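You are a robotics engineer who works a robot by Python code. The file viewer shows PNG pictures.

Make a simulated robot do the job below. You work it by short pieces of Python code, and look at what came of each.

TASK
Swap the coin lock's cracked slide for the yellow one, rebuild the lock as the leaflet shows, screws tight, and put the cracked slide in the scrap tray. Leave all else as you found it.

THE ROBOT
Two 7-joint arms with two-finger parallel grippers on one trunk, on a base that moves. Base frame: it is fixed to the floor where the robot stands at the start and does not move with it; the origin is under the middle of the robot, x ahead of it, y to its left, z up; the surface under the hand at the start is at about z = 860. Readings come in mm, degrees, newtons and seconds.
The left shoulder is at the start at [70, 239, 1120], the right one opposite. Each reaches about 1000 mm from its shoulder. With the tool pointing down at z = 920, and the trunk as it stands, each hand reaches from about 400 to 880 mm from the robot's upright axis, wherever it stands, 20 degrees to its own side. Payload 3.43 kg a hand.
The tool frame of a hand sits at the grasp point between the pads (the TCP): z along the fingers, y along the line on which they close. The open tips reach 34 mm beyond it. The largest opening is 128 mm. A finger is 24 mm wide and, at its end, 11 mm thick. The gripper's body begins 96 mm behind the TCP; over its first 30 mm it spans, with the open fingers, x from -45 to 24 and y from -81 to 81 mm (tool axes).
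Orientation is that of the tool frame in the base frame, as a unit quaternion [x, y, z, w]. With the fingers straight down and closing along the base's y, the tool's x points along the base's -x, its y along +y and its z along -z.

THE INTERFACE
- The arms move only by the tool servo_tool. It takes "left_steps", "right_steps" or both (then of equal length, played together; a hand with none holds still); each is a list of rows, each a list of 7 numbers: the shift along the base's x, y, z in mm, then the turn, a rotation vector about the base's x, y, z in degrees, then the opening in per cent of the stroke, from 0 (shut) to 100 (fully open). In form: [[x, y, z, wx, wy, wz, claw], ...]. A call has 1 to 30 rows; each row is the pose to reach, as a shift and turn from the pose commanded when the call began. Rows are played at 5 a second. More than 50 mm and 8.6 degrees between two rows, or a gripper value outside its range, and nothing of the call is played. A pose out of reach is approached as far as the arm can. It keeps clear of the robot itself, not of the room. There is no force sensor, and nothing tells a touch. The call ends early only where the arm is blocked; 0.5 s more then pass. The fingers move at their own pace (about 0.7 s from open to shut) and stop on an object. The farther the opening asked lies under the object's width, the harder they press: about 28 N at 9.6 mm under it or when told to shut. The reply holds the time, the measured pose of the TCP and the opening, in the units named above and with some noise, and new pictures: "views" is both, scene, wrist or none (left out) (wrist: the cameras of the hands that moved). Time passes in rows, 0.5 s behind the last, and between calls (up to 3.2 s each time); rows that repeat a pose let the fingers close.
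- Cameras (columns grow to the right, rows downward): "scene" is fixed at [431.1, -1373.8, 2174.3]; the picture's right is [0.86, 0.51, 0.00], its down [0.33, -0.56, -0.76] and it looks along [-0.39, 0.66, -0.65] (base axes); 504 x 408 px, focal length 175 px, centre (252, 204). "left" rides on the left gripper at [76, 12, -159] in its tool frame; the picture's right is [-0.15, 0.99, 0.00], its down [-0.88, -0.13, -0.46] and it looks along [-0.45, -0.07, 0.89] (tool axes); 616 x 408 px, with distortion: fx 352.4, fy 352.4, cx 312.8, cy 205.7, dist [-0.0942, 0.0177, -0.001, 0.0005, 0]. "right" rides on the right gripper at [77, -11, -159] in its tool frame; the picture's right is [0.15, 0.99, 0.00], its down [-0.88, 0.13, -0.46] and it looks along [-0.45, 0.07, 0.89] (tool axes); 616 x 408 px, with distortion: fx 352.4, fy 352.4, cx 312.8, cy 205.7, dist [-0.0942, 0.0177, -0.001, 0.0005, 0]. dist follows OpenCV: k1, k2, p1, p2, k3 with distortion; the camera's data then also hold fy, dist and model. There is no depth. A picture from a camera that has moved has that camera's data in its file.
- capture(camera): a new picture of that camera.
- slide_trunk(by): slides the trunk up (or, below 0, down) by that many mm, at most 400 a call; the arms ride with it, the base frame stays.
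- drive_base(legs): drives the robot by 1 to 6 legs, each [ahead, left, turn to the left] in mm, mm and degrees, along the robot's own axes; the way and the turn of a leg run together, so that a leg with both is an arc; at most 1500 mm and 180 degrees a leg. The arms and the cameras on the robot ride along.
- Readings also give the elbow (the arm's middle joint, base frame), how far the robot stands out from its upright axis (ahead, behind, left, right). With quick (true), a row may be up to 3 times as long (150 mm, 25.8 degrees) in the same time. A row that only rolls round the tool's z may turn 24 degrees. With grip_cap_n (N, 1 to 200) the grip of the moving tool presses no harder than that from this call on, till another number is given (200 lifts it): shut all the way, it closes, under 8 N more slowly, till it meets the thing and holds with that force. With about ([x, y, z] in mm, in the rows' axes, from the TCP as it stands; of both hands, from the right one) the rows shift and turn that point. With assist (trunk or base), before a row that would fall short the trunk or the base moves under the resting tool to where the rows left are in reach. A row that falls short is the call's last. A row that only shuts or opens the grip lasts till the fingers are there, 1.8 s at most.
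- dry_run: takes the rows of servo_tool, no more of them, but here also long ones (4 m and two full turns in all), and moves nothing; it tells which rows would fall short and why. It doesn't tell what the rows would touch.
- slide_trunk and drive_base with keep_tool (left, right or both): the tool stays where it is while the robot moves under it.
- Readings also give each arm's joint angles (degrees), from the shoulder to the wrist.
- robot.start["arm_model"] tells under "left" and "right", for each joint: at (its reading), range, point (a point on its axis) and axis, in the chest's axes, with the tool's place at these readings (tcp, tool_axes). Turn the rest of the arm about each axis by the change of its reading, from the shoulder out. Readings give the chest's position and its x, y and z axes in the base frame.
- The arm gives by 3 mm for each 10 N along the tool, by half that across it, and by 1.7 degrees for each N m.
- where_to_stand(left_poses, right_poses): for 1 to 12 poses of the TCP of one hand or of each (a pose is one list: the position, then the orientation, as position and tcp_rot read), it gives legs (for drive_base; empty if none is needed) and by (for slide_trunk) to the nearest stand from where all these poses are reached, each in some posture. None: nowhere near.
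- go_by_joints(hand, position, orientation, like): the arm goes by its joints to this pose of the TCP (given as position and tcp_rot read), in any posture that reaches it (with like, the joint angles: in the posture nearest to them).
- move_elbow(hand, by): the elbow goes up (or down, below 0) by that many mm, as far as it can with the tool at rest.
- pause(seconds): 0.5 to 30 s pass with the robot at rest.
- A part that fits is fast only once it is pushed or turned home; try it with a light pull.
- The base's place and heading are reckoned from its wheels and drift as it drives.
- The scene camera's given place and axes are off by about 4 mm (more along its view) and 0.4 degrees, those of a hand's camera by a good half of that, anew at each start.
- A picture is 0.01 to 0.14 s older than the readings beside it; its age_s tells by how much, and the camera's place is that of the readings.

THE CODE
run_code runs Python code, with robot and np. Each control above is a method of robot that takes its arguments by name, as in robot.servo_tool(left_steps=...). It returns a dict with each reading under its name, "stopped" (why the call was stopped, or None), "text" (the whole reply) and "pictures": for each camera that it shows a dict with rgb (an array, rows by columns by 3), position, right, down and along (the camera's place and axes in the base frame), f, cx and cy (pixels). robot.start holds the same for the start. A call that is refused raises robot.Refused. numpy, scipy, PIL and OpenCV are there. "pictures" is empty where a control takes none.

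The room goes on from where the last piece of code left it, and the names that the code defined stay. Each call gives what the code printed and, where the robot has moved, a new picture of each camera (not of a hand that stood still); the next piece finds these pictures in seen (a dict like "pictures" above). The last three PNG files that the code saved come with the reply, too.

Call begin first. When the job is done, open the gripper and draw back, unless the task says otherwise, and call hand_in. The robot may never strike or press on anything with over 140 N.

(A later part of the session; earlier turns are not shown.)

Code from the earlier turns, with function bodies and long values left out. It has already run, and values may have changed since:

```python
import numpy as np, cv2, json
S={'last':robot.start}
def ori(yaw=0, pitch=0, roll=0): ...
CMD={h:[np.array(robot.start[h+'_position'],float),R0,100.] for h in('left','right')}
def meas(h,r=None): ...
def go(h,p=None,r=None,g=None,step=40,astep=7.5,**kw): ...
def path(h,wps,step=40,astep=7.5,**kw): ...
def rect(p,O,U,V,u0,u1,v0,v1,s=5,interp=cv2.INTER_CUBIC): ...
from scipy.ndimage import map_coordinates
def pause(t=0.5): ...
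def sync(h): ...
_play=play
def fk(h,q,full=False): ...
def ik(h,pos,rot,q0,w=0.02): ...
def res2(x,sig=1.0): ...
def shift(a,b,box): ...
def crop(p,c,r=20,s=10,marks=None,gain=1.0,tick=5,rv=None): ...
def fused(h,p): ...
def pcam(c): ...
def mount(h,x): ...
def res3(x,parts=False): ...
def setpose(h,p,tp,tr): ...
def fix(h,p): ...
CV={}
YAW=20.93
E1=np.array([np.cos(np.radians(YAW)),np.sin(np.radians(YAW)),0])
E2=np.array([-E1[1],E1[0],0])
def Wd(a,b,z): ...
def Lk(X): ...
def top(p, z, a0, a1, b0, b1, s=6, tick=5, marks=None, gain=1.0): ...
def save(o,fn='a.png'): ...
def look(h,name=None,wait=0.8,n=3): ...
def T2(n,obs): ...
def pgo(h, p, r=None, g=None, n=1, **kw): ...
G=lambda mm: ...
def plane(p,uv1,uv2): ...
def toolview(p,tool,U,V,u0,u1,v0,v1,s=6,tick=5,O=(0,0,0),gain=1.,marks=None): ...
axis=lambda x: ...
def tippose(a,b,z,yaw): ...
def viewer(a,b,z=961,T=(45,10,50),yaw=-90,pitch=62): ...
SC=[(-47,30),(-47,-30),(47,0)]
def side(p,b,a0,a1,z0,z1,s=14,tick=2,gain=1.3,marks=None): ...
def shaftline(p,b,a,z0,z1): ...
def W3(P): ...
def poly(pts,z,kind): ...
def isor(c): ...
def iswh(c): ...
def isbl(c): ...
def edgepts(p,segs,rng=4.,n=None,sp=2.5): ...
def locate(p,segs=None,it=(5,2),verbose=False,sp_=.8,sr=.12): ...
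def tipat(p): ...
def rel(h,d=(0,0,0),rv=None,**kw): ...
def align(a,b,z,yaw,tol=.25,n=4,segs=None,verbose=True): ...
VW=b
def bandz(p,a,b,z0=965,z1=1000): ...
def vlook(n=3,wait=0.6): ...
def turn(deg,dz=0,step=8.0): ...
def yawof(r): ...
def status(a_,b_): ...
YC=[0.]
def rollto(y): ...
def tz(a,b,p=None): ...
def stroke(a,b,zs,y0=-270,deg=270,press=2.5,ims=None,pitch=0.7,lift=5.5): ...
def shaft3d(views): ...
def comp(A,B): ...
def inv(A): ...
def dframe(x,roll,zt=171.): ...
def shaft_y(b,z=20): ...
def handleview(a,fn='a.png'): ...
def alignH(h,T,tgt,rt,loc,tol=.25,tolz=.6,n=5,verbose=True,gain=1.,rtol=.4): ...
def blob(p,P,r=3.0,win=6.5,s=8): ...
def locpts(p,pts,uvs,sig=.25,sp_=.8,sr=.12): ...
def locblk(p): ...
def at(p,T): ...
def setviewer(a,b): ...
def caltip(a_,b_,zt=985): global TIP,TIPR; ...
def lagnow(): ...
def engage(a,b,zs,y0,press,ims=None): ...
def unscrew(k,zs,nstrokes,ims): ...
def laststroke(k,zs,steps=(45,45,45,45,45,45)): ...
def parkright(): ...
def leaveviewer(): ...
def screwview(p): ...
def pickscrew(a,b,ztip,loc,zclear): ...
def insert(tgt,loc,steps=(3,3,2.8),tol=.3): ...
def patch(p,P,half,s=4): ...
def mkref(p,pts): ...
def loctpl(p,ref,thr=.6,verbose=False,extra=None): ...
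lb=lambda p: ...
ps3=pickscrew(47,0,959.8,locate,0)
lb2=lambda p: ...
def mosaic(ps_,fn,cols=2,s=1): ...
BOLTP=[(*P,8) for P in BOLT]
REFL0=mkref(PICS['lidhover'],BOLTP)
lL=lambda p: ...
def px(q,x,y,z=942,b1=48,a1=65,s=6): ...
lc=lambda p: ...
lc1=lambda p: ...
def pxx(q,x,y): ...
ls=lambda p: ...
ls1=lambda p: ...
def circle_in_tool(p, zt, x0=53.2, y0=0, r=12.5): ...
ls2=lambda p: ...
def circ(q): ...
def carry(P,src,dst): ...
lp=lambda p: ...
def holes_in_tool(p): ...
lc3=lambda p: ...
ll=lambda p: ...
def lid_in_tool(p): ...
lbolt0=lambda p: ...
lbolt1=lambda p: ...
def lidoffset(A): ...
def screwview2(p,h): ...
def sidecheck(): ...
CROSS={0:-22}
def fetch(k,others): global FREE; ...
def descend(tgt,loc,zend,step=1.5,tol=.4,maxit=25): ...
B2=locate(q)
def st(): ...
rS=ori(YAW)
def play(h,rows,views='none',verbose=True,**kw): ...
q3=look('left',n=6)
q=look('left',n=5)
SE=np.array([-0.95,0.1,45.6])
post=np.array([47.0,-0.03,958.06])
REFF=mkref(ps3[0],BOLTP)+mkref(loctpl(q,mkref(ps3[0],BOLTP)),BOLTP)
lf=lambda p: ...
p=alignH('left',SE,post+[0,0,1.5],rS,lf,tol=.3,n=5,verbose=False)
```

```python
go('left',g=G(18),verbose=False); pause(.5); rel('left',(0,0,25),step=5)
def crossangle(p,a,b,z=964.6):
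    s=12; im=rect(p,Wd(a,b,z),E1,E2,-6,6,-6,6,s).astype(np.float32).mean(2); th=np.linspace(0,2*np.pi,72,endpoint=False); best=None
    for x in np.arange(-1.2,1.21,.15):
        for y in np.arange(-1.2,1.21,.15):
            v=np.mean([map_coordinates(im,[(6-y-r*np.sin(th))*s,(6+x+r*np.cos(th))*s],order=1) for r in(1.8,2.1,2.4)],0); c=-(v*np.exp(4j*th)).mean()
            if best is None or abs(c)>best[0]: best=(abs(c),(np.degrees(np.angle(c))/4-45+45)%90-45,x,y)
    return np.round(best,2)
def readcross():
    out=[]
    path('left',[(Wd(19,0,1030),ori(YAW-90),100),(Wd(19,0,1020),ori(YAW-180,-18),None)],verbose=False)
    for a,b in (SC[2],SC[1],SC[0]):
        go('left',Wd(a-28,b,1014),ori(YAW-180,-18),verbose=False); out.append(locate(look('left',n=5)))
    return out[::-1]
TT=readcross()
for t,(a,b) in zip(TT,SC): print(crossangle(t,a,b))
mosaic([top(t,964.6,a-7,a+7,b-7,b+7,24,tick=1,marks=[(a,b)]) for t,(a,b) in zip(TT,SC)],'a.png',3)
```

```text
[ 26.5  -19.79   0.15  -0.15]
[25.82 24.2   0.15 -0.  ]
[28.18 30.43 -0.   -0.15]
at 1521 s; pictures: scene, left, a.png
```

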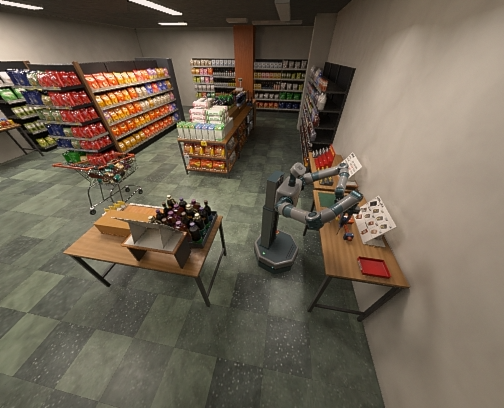

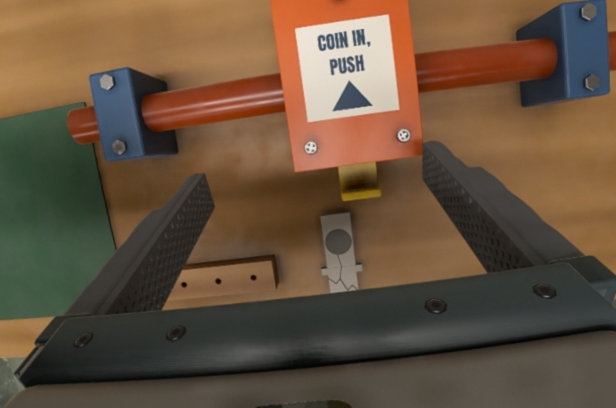

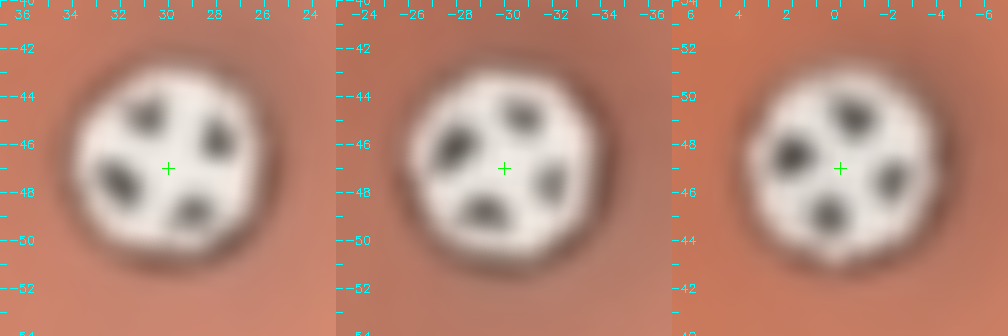

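```python
CROSS={0:-20.,1:24.,2:30.}
go('left',Wd(-100,140,1070),ori(YAW-140),verbose=False)
pt,rt=tippose(-47,30,985,-90)
path('right',[(pt+[0,0,45],rt,None),(pt,rt,None)],step=30,verbose=False); YC[0]=-90; print(yawof(CMD['right'][1]))
setviewer(-47,30)
ct=caltip(-47,30)
```

```text
TEXT: ['right hand out of reach, approached as far as the arm can: row 14 (row 14: the arm would meet the other arm; short by 19.0 mm and 0.0 degrees)'] [ 0.59 -0.38 18.4 ]
Traceback (most recent call last):
  File "code128", line 5, in <module>
    path('right',[(pt+[0,0,45],rt,None),(pt,rt,None)],step=30,verbose=False); YC[0]=-90; print(yawof(CMD['right'][1]))
    ~~~~^^^^^^^^^^^^^^^^^^^^^^^^^^^^^^^^^^^^^^^^^^^^^^^^^^^^^^^^^^^^^^^^^^^^
  File "code3", line 44, in path
    return play(h,rows_for(h,wps,step,astep),**kw)
  File "code125", line 7, in play
    print('   TEXT:',ex,p-CMD[h][0]); pause(.7); sync(h); raise RuntimeError('short')
                                                          ^^^^^^^^^^^^^^^^^^^^^^^^^^^
RuntimeError: short
at 1528 s; pictures: scene, right, left
```

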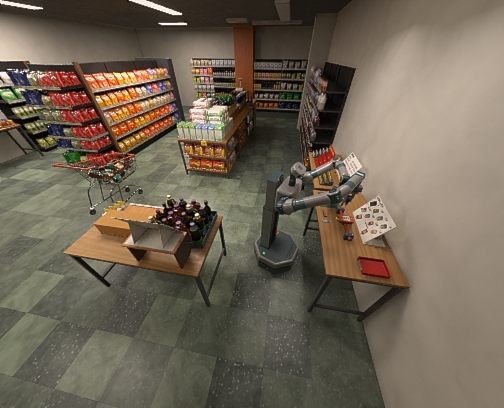

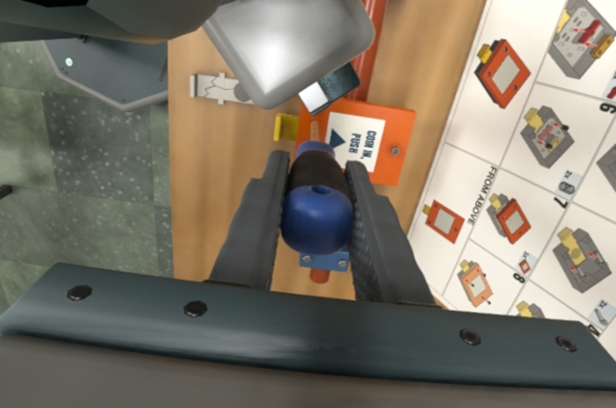

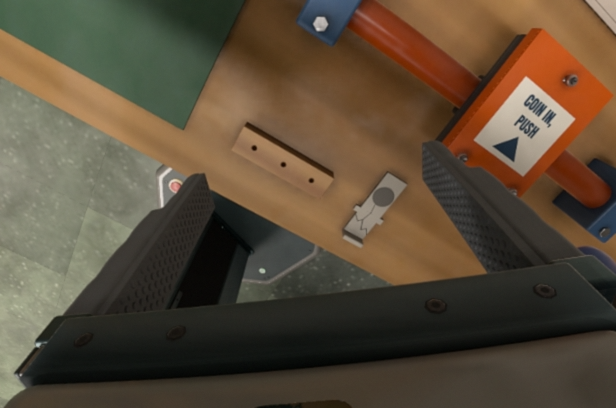

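```python
YC[0]=-90; print(yawof(CMD['right'][1]))
go('left',Wd(-120,220,1060),step=20,verbose=False)
def setviewer(a,b):
    pv,rv=viewer(a,b); 
    path('left',[(Wd(-110,220,1060),ori(YAW-90,35),100),(pv+rv.apply([0,0,-70]),rv,None),(pv,rv,None)],step=30,verbose=False)
setviewer(-47,30)
go('right',pt,rt,step=15)
ct=caltip(-47,30)
```

```text
-89.9944914458236
right t 1535.1 pos [ 557.7  148.4 1155.5] err [ 1.39 -0.88 -0.8 ] rerr [0.04 0.25 0.01] w 31.6 J [120.0, -4.9, -94.4, 70.2, -59.5, 93.6, -36.1]
0 [-45.62  30.4  985.01] 0.7000000000000455 54
-90 [-45.77  29.12 984.57] 0.0 45
-180 [-47.73  29.47 984.41] 0.8000000000000682 89
-270 [-46.89  29.93 984.86] 1.1000000000000227 91
tip [-0.58 -0.31] slope [-0.14 -0.1 ] 0.2055294663015865 dz 0.6500000000000341 runout -0.7398866747522312 0.3101736651084295
at 1546 s; pictures: scene, right, left
```

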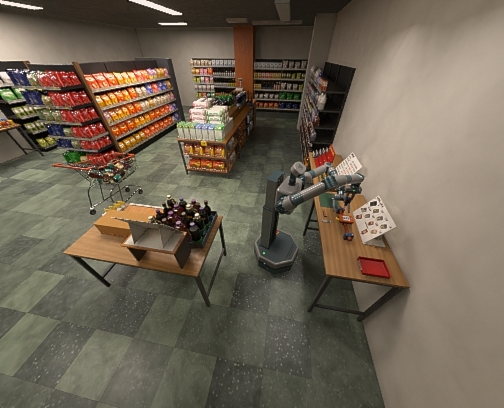

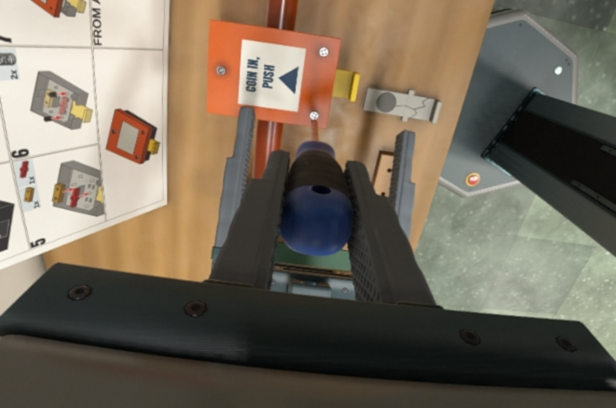

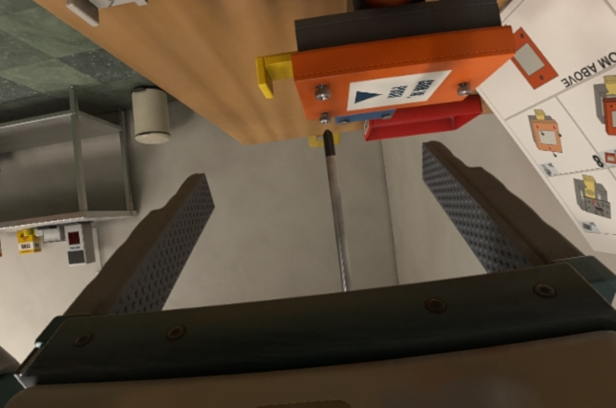

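```python
TIP=np.array([-0.7,-0.17,171.3])
def engage2(a,b,zs,y0,press,ims=None,slack=0.7):
    rollto(y0)
    p=align(a+.05,b-.05,zs+0.8+5.5,y0,tol=.35,n=4,verbose=False); e=np.array([a,b])-tipat(p)[:2]
    z,v=tz(a,b)
    rel('right',(0,0,zs-z-1.0),step=3)
    z0,v=tz(a,b)
    if z0>zs+slack:
        rel('right',(0,0,-1)); press-=1; z0,v=tz(a,b)
    if ims is not None: ims.append(side(v,b,a-7,a+7,953,986,14))
    if z0>zs+slack: print('not seated',z0,zs,e); return None
    if press>1: rel('right',(0,0,-(press-1)))
    return tz(a,b)[0]
def drive(k,steps,ims=None,lagmax=.75,verbose=True):
    a,b=SC[k]; log=[]
    for d in steps:
        turn(-d,-d/360*.8); YC[0]-=d; IN_[k]+=d; z1,v=tz(a,b); lg=lagnow(); log.append((IN_[k],float(round(z1,2)),float(round(lg,2)),meas('right')[2]))
        if ims is not None: ims.append(side(v,b,a-7,a+7,953,986,14))
        if abs(lg)>lagmax or meas('right')[2]>32.2: log.append('torque'); break
    if verbose: print(log)
    return z1,log[-1]=='torque'
IN_={0:0,1:0,2:0}; ims=[]
z0=engage2(-47,30,962.0,CROSS[0],2.5,ims); print(z0)
if z0: z,tq=drive(0,(4,6,10,20,50),ims)
mosaic(ims,'a.png',6)
```

```text
961.8
[(4, 961.8, -0.16, 31.6), (10, 961.8, -0.04, 31.6), (20, 961.8, 0.06, 31.6), (40, 961.7, 0.15, 31.6), (90, 961.6, -0.12, 31.6)]
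at 1563 s; pictures: scene, right, a.png
```

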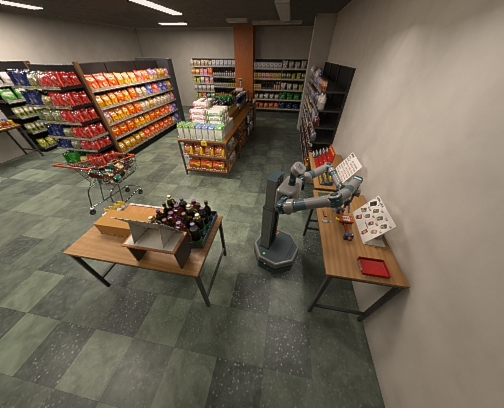

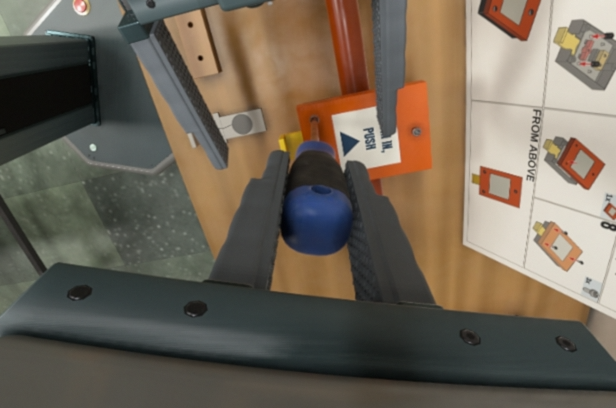

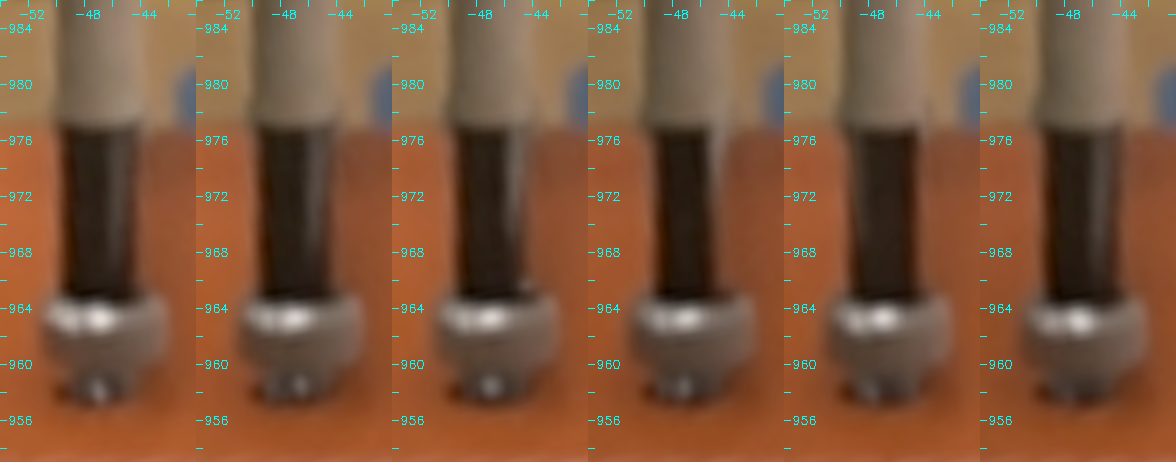

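```python
def liftout(a,b,zs):
    rel('right',(0,0,8.5),step=4); z,v=tz(a,b)
    if z<zs+4.5: rel('right',(0,0,zs+5.5-z)); z,v=tz(a,b)
    return z
def rundown(k,zs,nst,ims):
    a,b=SC[k]
    for s in range(nst):
        z0=engage2(a,b,zs,CROSS[k],2.5,None)
        if z0 is None: return zs,False
        z,tq=drive(k,(30,240) if zs>959.7 else (90,90,90),None)
        print('  seat',round(z0,2),'->',round(z,2)); zs=z
        if tq: return zs,False
        liftout(a,b,zs); ims.append(side(vlook(n=2),b,a-7,a+7,953,986,14))
    return zs,True
z,tq=drive(0,(90,90)); liftout(-47,30,z); ims=[]
zs,ok=rundown(0,z,4,ims); print(zs,ok,IN_); mosaic(ims,'a.png',4)
```

```text
[(180, 961.4, 0.05, 31.6), (270, 961.2, 0.04, 31.6)]
[(300, 961.1, -0.13, 31.6), (540, 960.6, 0.11, 31.6)]
  seat 961.2 -> 960.6
[(570, 960.5, -0.27, 31.6), (810, 960.0, -0.08, 31.6)]
  seat 960.6 -> 960.0
[(840, 959.9, -0.3, 31.6), (1080, 959.3, 0.17, 31.6)]
  seat 960.0 -> 959.3
[(1170, 959.2, -0.33, 31.6), (1260, 959.0, -0.38, 31.6), (1350, 958.8, 0.11, 31.6)]
  seat 959.4 -> 958.8
958.8 True {0: 1350, 1: 0, 2: 0}
at 1665 s; pictures: scene, right, a.png
```

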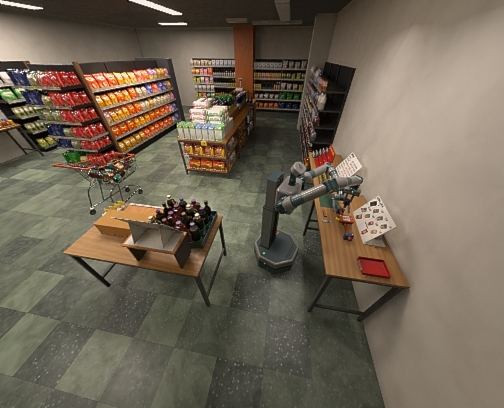

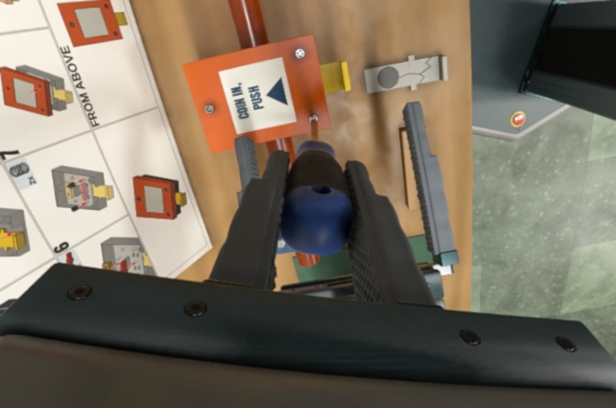

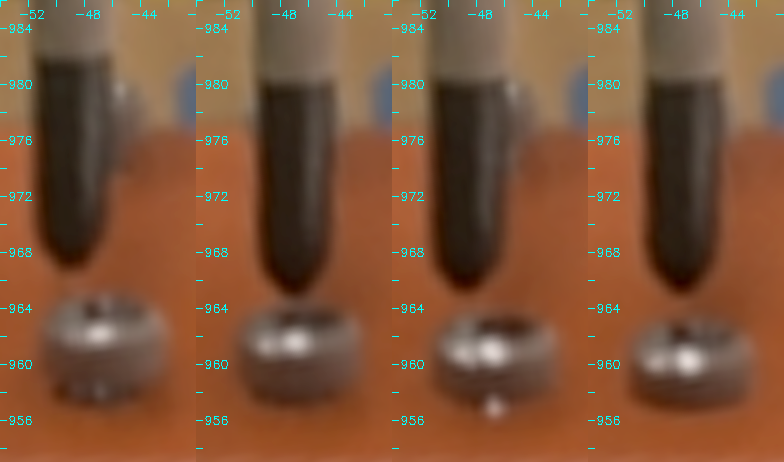

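```python
HB=(296,182,340,200)
def hslip(p,ref):
    try: return shift(ref,p,(300,178,342,202))
    except Exception as ex: return np.array([9.,9.])
def tighten(k,zs,first=(60,30),press=4.5,maxdeg=268,lagstop=.95):
    a,b=SC[k]; z0=engage2(a,b,zs,CROSS[k],press); print('seat',z0)
    if z0 is None: return None
    ref=look('right',wait=0); tot=0; steps=list(first); step=10
    while tot<maxdeg:
        d=steps.pop(0) if steps else step
        turn(-d,-d/360*.8,step=min(8,max(d/2,1))); YC[0]-=d; IN_[k]+=d; tot+=d
        z,v=tz(a,b); r=locate(look('right',wait=0,n=2)); lg=-((yawof(CMD['right'][1])-yawof(r['tool'][1])+180)%360-180); sl=hslip(r,ref); w=meas('right')[2]; ref=r
        print(IN_[k],'z %.1f lag %.2f'%(z,lg),sl,w)
        if lg>.5: step=3
        if lg>lagstop or np.abs(sl).max()>1.2 or w>32.0 or z>zs+.5: break
    return lg
tighten(0,zs)
```

```text
seat 958.6999999999999
1410 z 958.6 lag -0.10 [-0.85 -0.13] 31.6
1440 z 958.6 lag 0.21 [0.27 0.05] 31.6
1450 z 958.6 lag 0.14 [-0.01 -0.07] 31.6
1460 z 958.5 lag 0.06 [ 0.06 -0.08] 31.6
1470 z 958.5 lag -0.01 [ 0.1  -0.06] 31.6
1480 z 958.6 lag 0.12 [ 0.18 -0.14] 31.6
1490 z 958.6 lag 0.25 [ 0.22 -0.05] 31.6
1500 z 958.6 lag 0.28 [-0.11 -0.16] 31.6
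1510 z 958.6 lag 0.24 [ 0.01 -0.01] 31.6
1520 z 958.6 lag -0.01 [-0.08  0.01] 31.6
1530 z 958.6 lag 0.18 [-0. -0.] 31.6
1540 z 958.5 lag 0.07 [-0.01 -0.04] 31.6
1550 z 958.6 lag 0.14 [-0.03  0.01] 31.6
1560 z 958.5 lag 0.10 [-0.01  0.08] 31.6
1570 z 958.5 lag 0.07 [-0.01 -0.  ] 31.6
1580 z 958.5 lag 0.35 [-0.06  0.01] 31.6
1590 z 958.5 lag 0.07 [0.04 0.01] 31.6
1600 z 958.5 lag 0.31 [ 0.08 -0.05] 31.6
1610 z 958.5 lag 0.35 [-0.04 -0.06] 31.6
1620 z 958.5 lag 0.16 [0.33 0.31] 31.6
at 1712 s; pictures: scene, right
```

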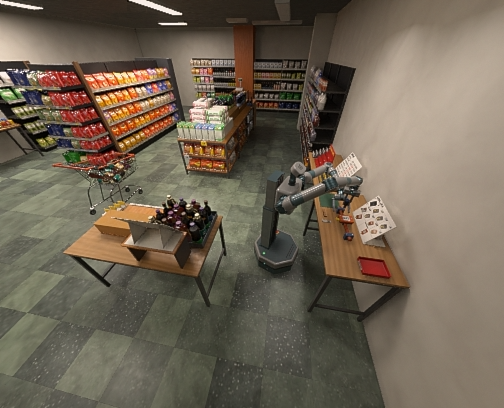

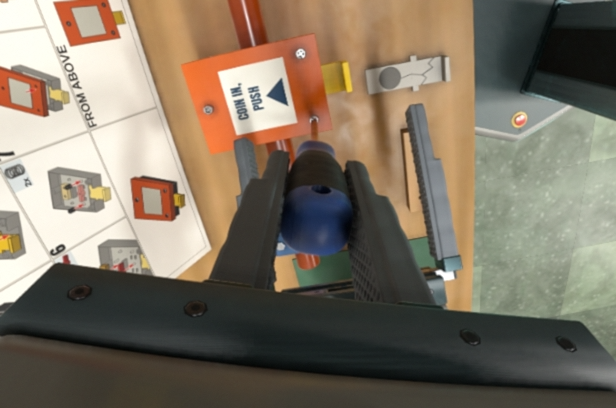

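```python
v=vlook(); ims=[side(v,30,-55,-39,952,982,18)]
liftout(-47,30,958.5); v=vlook(); ims.append(side(v,30,-55,-39,952,982,18)); ims.append(side(VW,30,-55,-39,952,982,18))
mosaic(ims,'b.png',3)
leaveviewer(); parkright()
def readone(k,z=961.1):
    a,b=SC[k]
    path('left',[(Wd(a-40,b+70,1050),ori(YAW-120,20),100),(Wd(a-28,b,1030),ori(YAW-180,-18),None),(Wd(a-28,b,1012),None,None)],verbose=False)
    t=locate(look('left',n=5)); print('cross',crossangle(t,a,b,z)); return t
t=readone(0); save(top(t,961.1,-54,-40,23,37,24,tick=1,marks=[SC[0]]),'a.png')
```

```text
cross [ 27.15 -15.88   0.75   0.15]
at 1729 s; pictures: scene, right, left, b.png, a.png
```

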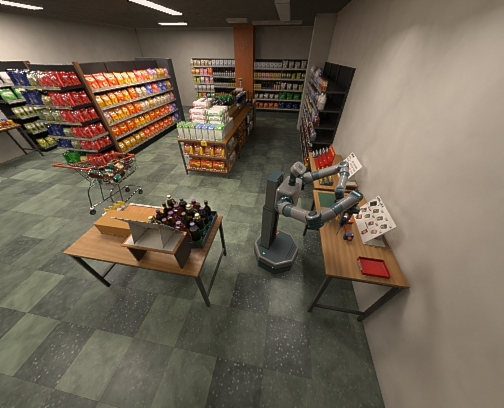

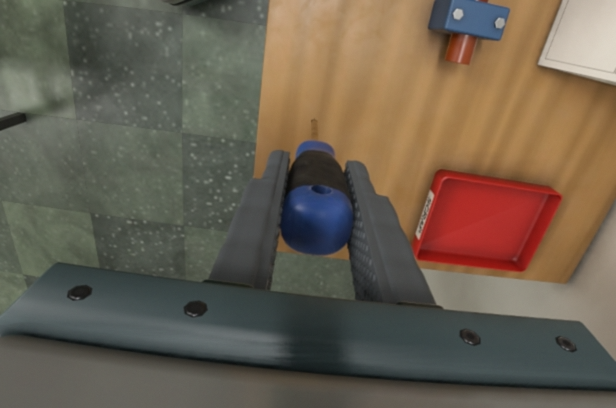

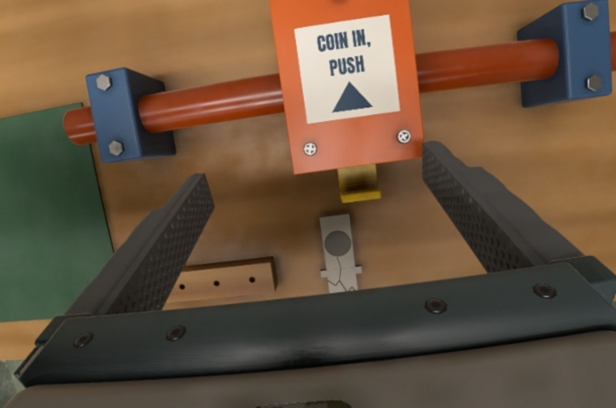

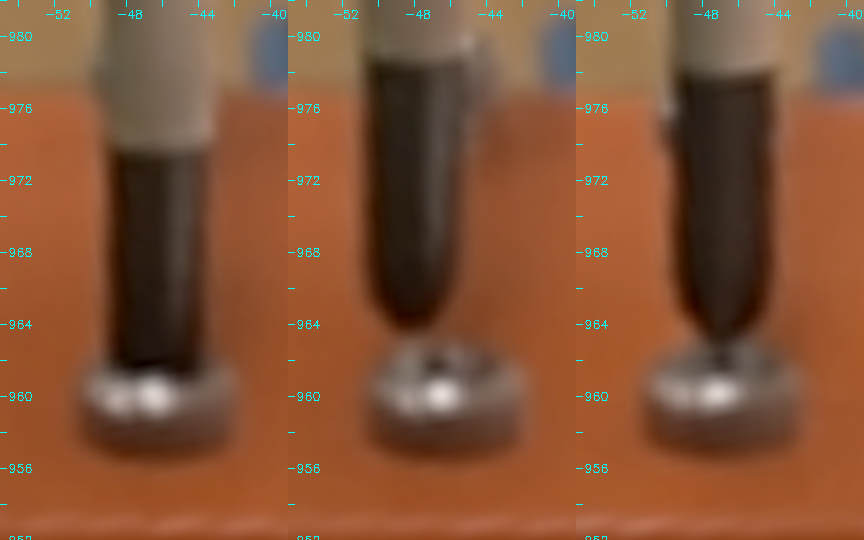

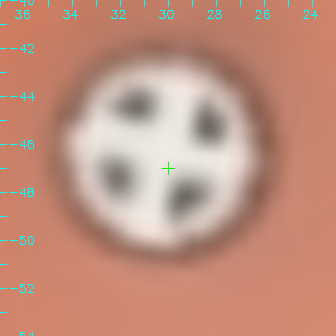

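```python
def ready(k,y=-90):
    a,b=SC[k]
    path('left',[(CMD['left'][0]+[0,0,30],None,None),(Wd(-110,200,1070),ori(YAW-130),None)],verbose=False)
    setviewer(a,b)
    pt,rt=tippose(a,b,980,-90)
    path('right',[(pt+[0,0,45],rt,None),(pt,rt,None)],step=30,verbose=False); YC[0]=-90
def steps_log(k,steps,lagstop=.95,ims=None):
    a,b=SC[k]; ref=look('right',wait=0); r=locate(ref); print('lag0 %.2f'%-((yawof(CMD['right'][1])-yawof(r['tool'][1])+180)%360-180))
    for d in steps:
        turn(-d,0,step=min(8,max(abs(d)/2,1))); YC[0]-=d; IN_[k]+=d
        z,v=tz(a,b); r=locate(look('right',wait=0,n=2)); lg=-((yawof(CMD['right'][1])-yawof(r['tool'][1])+180)%360-180); sl=hslip(r,ref); w=meas('right')[2]; ref=r
        print(IN_[k],'z %.1f lag %.2f'%(z,lg),sl,w)
        if ims is not None: ims.append(side(v,b,a-6,a+7,955,968,14))
        if abs(lg)>lagstop or np.abs(sl).max()>1.2 or w>32.0: print('stop'); break
    return lg
ready(0)
SC0=list(SC); SC[0]=(-46.3,30.15)
ims=[]; z0=engage2(*SC[0],958.5,-106,4.5); print(z0)
if z0: steps_log(0,[2,2,2,2,3,3,4,4,4,4],ims=ims)
mosaic(ims,'a.png',5)
```

```text
958.4
lag0 0.11
1622 z 958.4 lag 0.21 [ 0.02 -0.03] 31.6
1624 z 958.4 lag 0.16 [0.08 0.01] 31.6
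1626 z 958.4 lag 0.58 [ 0.01 -0.01] 31.6
1628 z 958.4 lag 0.57 [-0.04 -0.05] 31.6
1631 z 958.4 lag 0.21 [-0.02  0.  ] 31.6
1634 z 958.3 lag 0.39 [-0.04 -0.05] 31.6
1638 z 958.3 lag 0.37 [ 0.04 -0.03] 31.6
1642 z 958.3 lag 0.48 [-0.08 -0.06] 31.6
1646 z 958.3 lag 0.63 [ 0.05 -0.  ] 31.6
1650 z 958.3 lag 0.25 [ 0.05 -0.05] 31.6
at 1764 s; pictures: scene, right, left, a.png
```

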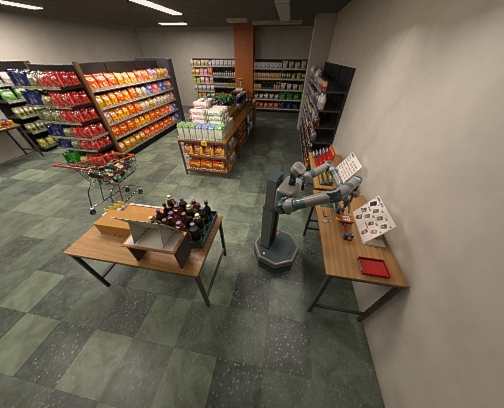

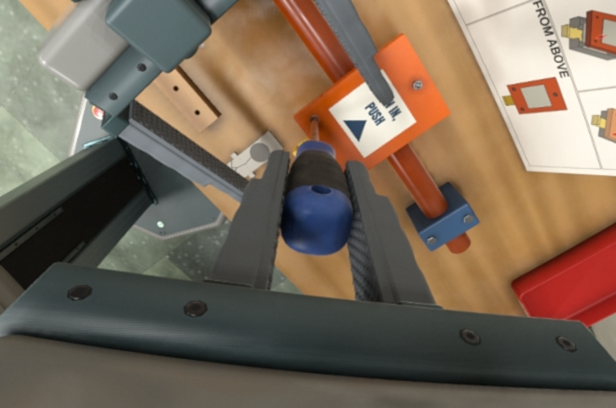

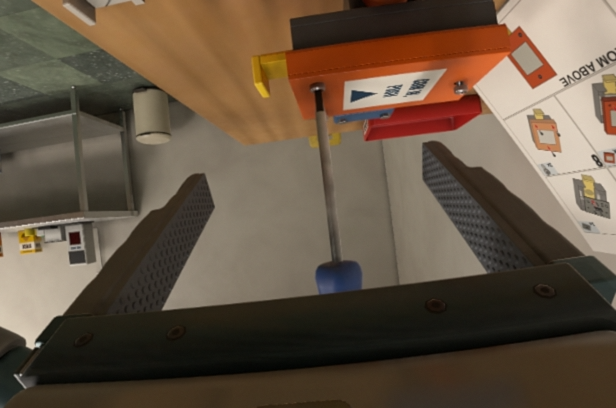

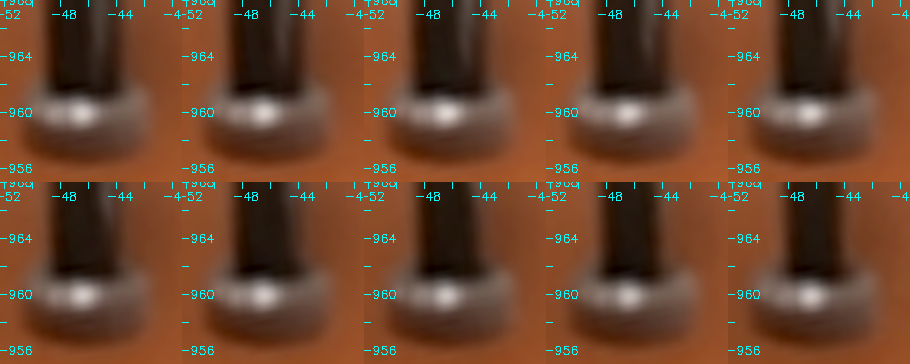

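```python
import inspect
print(liftout(*SC[0],958.4))
leaveviewer(); parkright()
t=readone(0)
```

```text
963.3
cross [ 26.5  -38.53  -0.     0.15]
at 1778 s; pictures: scene, right, left
```

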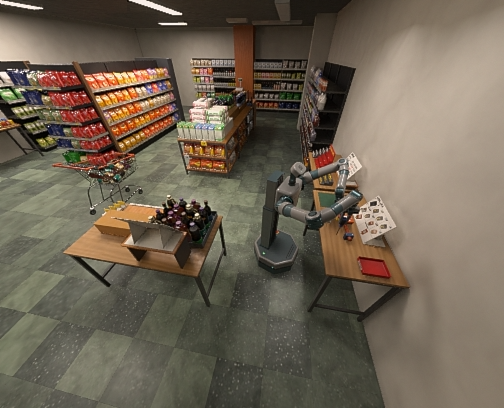

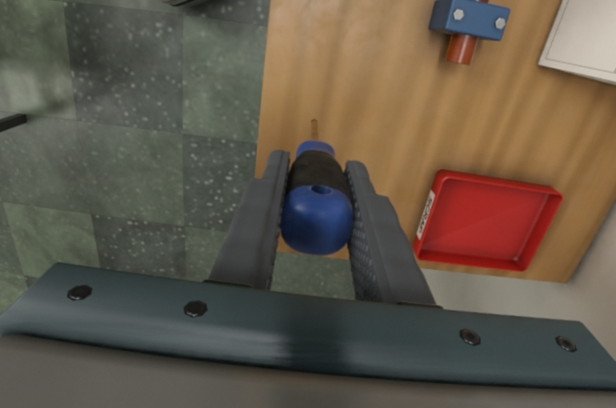

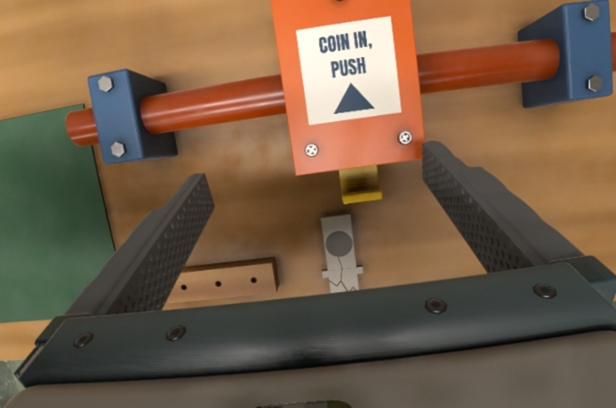

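```python
CROSS[0]=-39.0
ready(0)
z0=engage2(*SC[0],958.4,CROSS[0],4.5); print(z0)
ims=[]
if z0 is not None:
    steps_log(0,[5,5,10,10,10,10,10,10,10,10],ims=ims)
    mosaic(ims,'a.png',cols=5)
print(YC,IN_)
```

```text
958.3
lag0 0.28
1655 z 958.4 lag 0.44 [-0.07 -0.03] 31.6
1660 z 958.4 lag 0.45 [-0.17 -0.04] 31.6
1670 z 958.4 lag 0.53 [-0.12 -0.01] 31.6
1680 z 958.4 lag 0.53 [-0.09 -0.03] 31.6
1690 z 958.4 lag 0.29 [ 0.03 -0.03] 31.6
1700 z 958.4 lag 1.36 [-3.78  1.15] 32.5
stop
[-89.0] {0: 1700, 1: 0, 2: 0}
at 1809 s; pictures: scene, right, left, a.png
```

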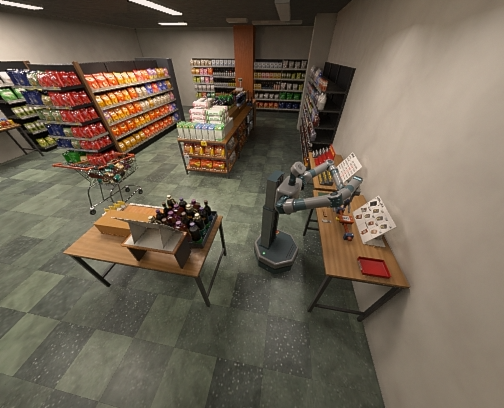

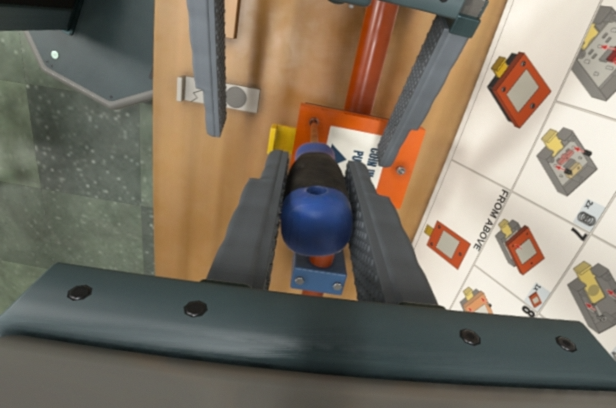

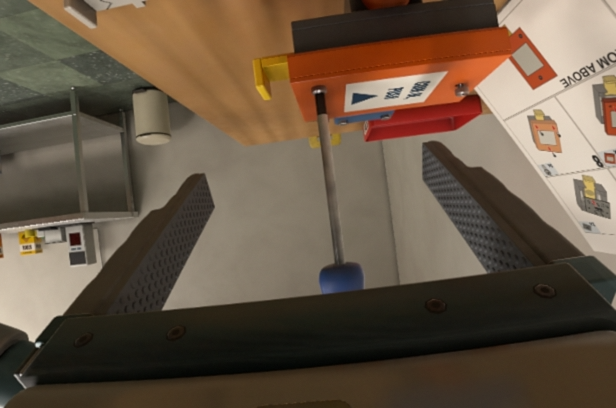

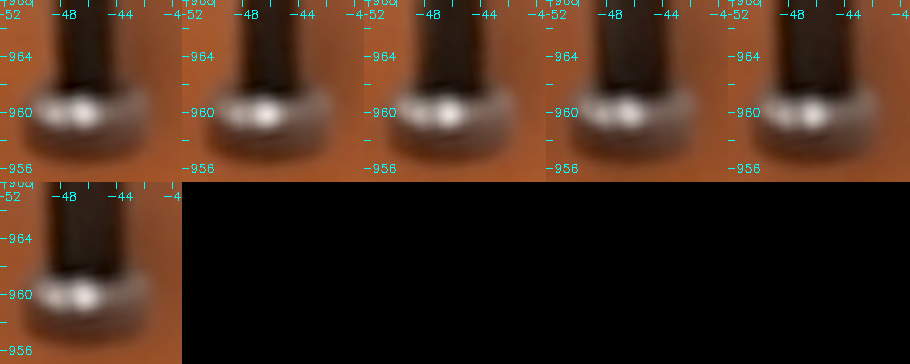

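```python
ref=look('right',wait=0)
for d in (2,2):
    turn(d,0,step=1); YC[0]+=d
    r=locate(look('right',wait=0.6,n=2)); lg=-((yawof(CMD['right'][1])-yawof(r['tool'][1])+180)%360-180)
    print('lag %.2f'%lg,hslip(r,ref),meas('right')[2])
print(liftout(*SC[0],958.4))
r=look('right',wait=0.6,n=2); print(hslip(r,ref),meas('right')[2])
```

```text
lag 0.40 [-0.07  0.01] 32.5
lag 0.53 [-0.01 -0.02] 32.5
963.6999999999999
[-0.01 -0.01] 32.5
at 1815 s; pictures: scene, right
```

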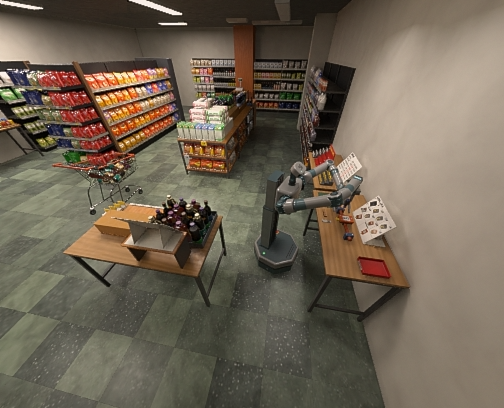

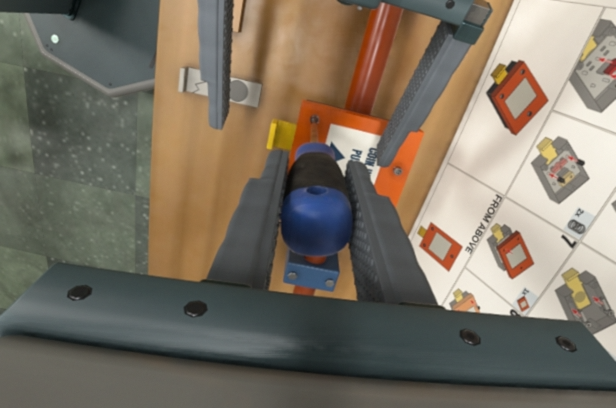

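```python
rel('right',(0,0,12),step=6)
x,dz,ro=caltip(*SC[0]); print(x,dz,ro)
rollto(-90)
```

```text
0 [-46.47  32.49 975.51] 1.3000000000000682 53
-90 [-46.5   30.04 974.64] -0.09999999999990905 43
-180 [-47.23  30.97 975.21] 0.6000000000000227 90
-270 [-47.81  32.46 974.93] 1.1000000000000227 93
tip [-2.78 -0.26] slope [-0.57  0.04] 0.19062455068001619 dz 0.7250000000000512 runout -1.8491061527194255 0.5935308619932229
[-2.78 -0.26 -0.01  0.  ] 0.7250000000000512 [-1.85  0.59]
at 1829 s; pictures: scene, right
```

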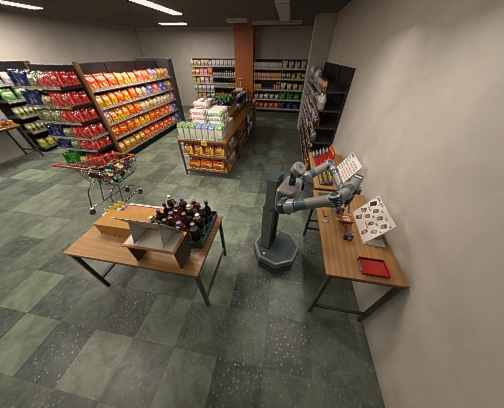

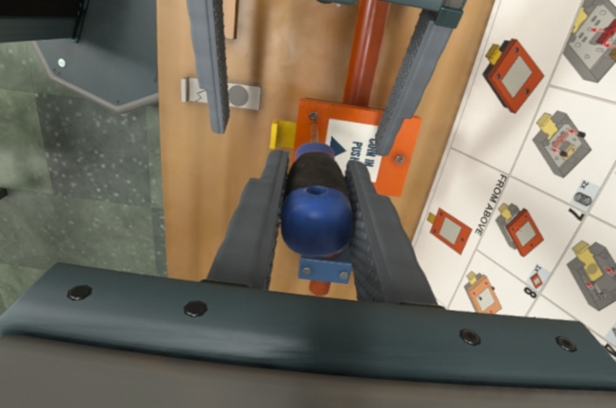

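```python
TIP=np.array([-2.78,-0.26,171.8]); TIPR=np.array([-2.2,-0.1,171.8])
leaveviewer(); parkright()
t0=readone(0); t1=readone(1,964.6); t2=readone(2,964.6)
mosaic([top(t,z,SC[k][0]-8,SC[k][0]+8,SC[k][1]-8,SC[k][1]+8,s=20,tick=2) for k,(t,z) in enumerate(((t0,961.1),(t1,964.6),(t2,964.6)))],'a.png',cols=3)
```

```text
cross [25.78 19.01 -0.    0.45]
cross [26.55 25.54  0.75  0.6 ]
cross [29.64 31.54  0.6   0.6 ]
at 1851 s; pictures: scene, right, left, a.png
```

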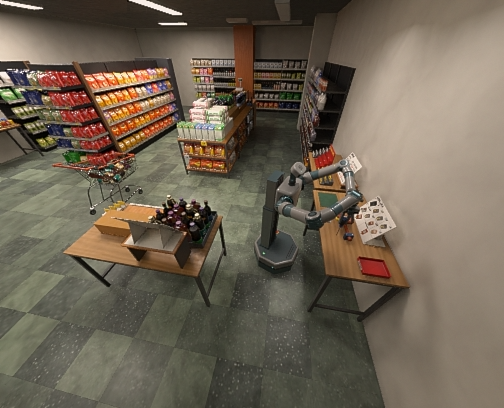

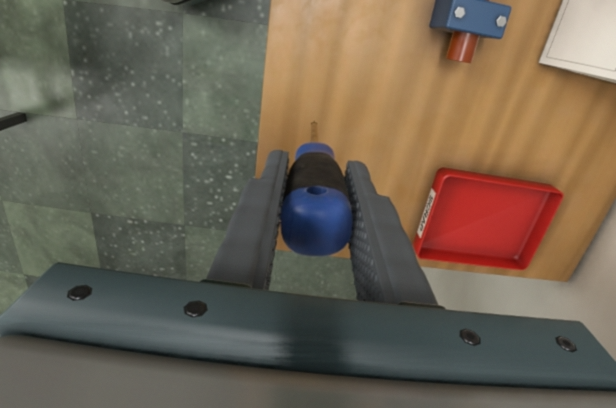

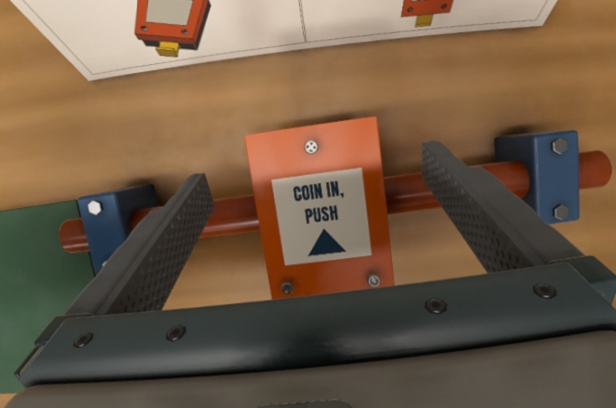

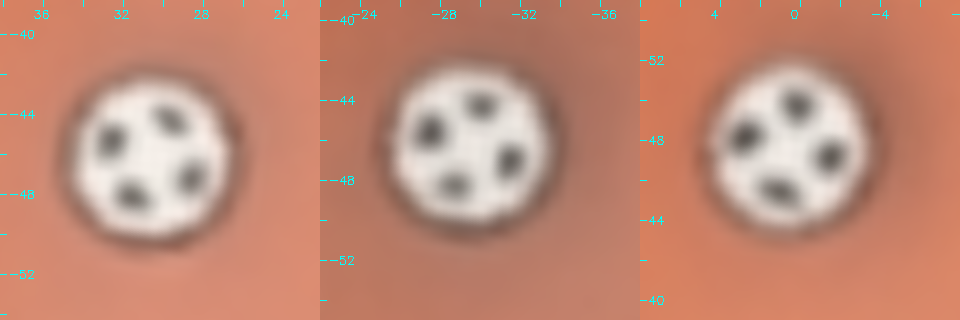

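```python
SC[1]=(-46.3,-29.7); SC[2]=(47.6,0.35); CROSS[1]=19.; CROSS[2]=25.; CROSS[0]=13.
print(Lk(CMD['left'][0]))
k=1; ready(k); ims=[]
z0=engage2(*SC[k],962.0,CROSS[k],2.5,ims); print(z0)
if z0 is not None:
    z,tq=drive(k,(4,6,10,20,50),ims)
mosaic(ims,'a.png',cols=6)
```

```text
[  19.    0. 1012.]
961.5
[(4, 961.6, -0.28, 32.4), 'torque']
at 1870 s; pictures: scene, right, left, a.png
```

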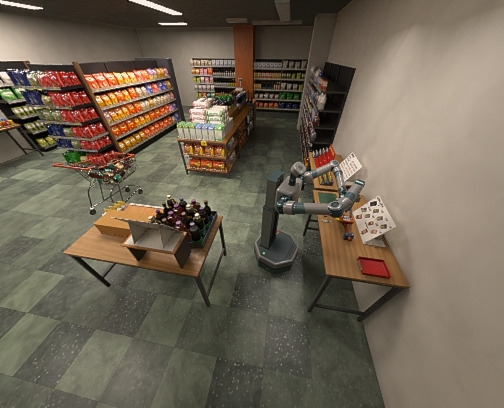

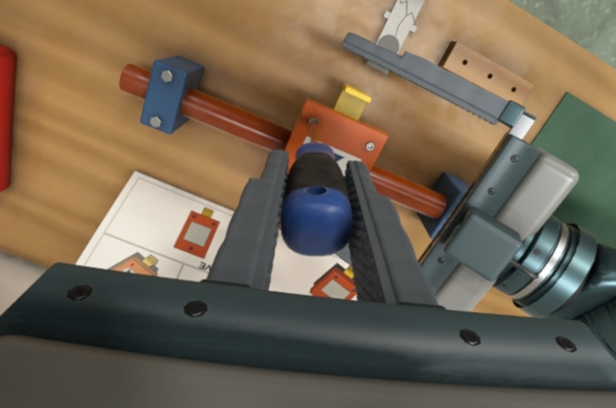

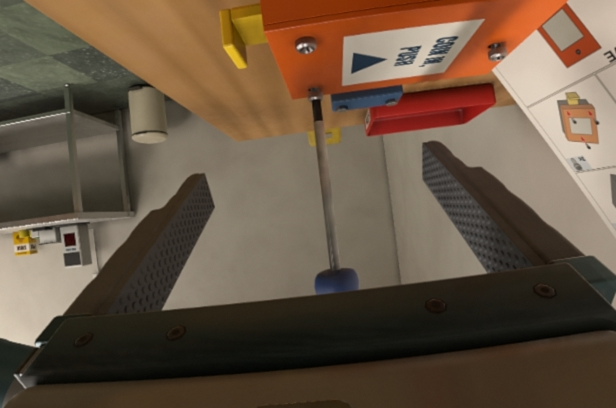

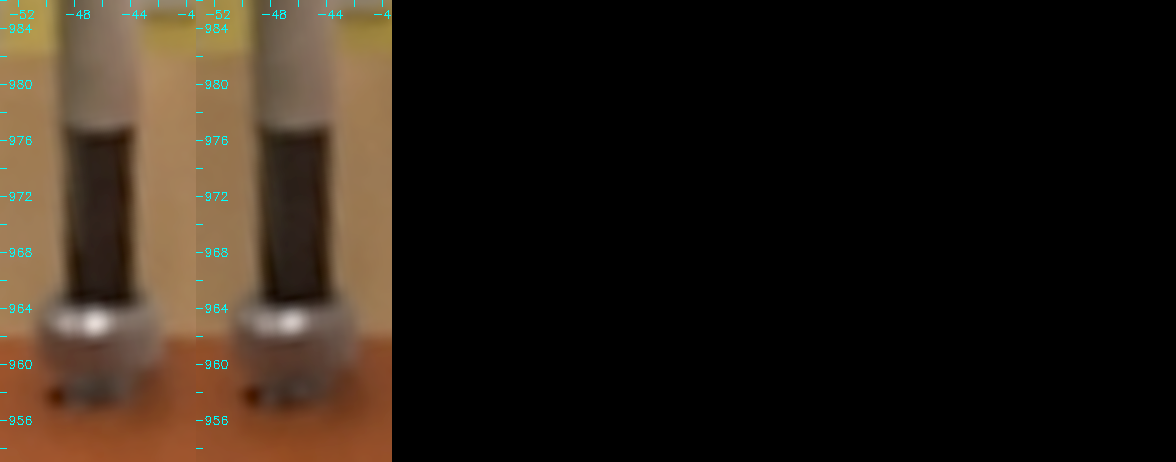

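```python
W0=[32.45]
def drive(k,steps,ims=None,lagmax=.85,verbose=True):
    a,b=SC[k]; log=[]
    for d in steps:
        turn(-d,-d/360*.8); YC[0]-=d; IN_[k]+=d; z1,v=tz(a,b); lg=lagnow(); log.append((IN_[k],float(round(z1,2)),float(round(lg,2)),meas('right')[2]))
        if ims is not None: ims.append(side(v,b,a-7,a+7,953,986,14))
        if abs(lg)>lagmax or abs(meas('right')[2]-W0[0])>.45: log.append('torque'); break
    if verbose: print(log)
    return z1,log[-1]=='torque'
def steps_log(k,steps,lagstop=1.0,ims=None,sink=False):
    a,b=SC[k]; ref=look('right',wait=0); r=locate(ref); print('lag0 %.2f'%-((yawof(CMD['right'][1])-yawof(r['tool'][1])+180)%360-180))
    for d in steps:
        turn(-d,-d/360*.8*sink,step=min(8,max(abs(d)/2,1))); YC[0]-=d; IN_[k]+=d
        z,v=tz(a,b); r=locate(look('right',wait=0,n=2)); lg=-((yawof(CMD['right'][1])-yawof(r['tool'][1])+180)%360-180); sl=hslip(r,ref); w=meas('right')[2]; ref=r
        print(IN_[k],'z %.1f lag %.2f'%(z,lg),sl,w)
        if ims is not None: ims.append(side(v,b,a-6,a+7,955,968,14))
        if abs(lg)>lagstop or np.abs(sl).max()>0.9 or abs(w-W0[0])>.35: print('stop'); return True
    return False
ims=[]
z,tq=drive(k,(6,10,20,50),ims)
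if not tq: z,tq=drive(k,(90,90),ims)
mosaic(ims,'a.png',cols=6)
```

```text
[(10, 961.5, -0.09, 32.4), (20, 961.5, -0.01, 32.4), (40, 961.4, -0.26, 32.4), (90, 961.2, -0.16, 32.4)]
[(180, 961.1, -0.17, 32.4), (270, 960.9, 0.14, 32.4)]
at 1884 s; pictures: scene, right, a.png
```

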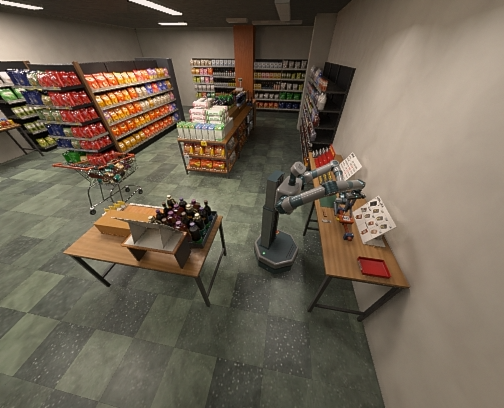

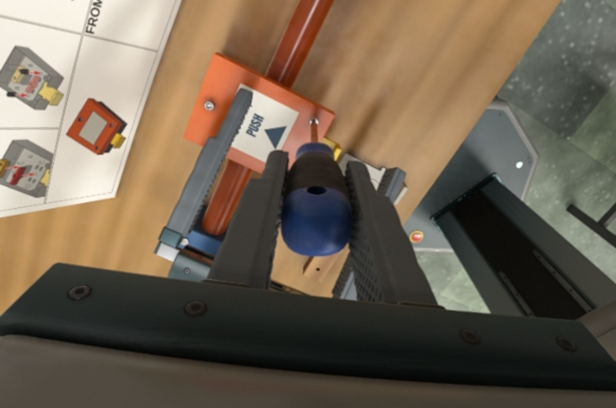

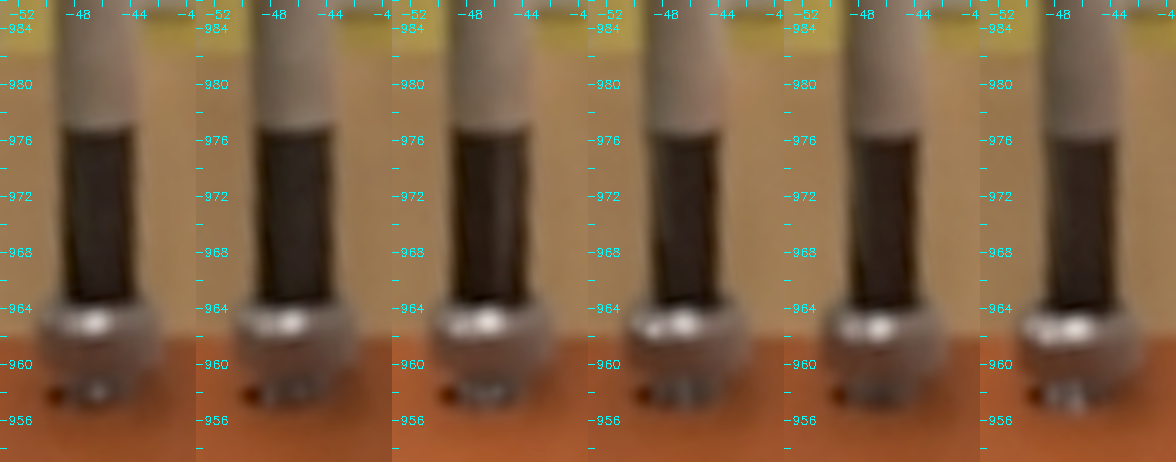

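```python
liftout(*SC[k],z); ims=[]
zs,ok=rundown(k,z,3,ims); print(zs,ok,IN_)
mosaic(ims,'a.png',cols=6)
```

```text
[(300, 960.9, -0.19, 32.4), (540, 960.4, 0.19, 32.4)]
  seat 961.0 -> 960.4
[(570, 960.2, -0.41, 32.4), (810, 959.8, -0.1, 32.4)]
  seat 960.3 -> 959.8
[(840, 959.7, -0.39, 32.4), (1080, 959.3, 0.11, 32.4)]
  seat 959.8 -> 959.3
959.3 True {0: 1700, 1: 1080, 2: 0}
at 1956 s; pictures: scene, right, a.png
```

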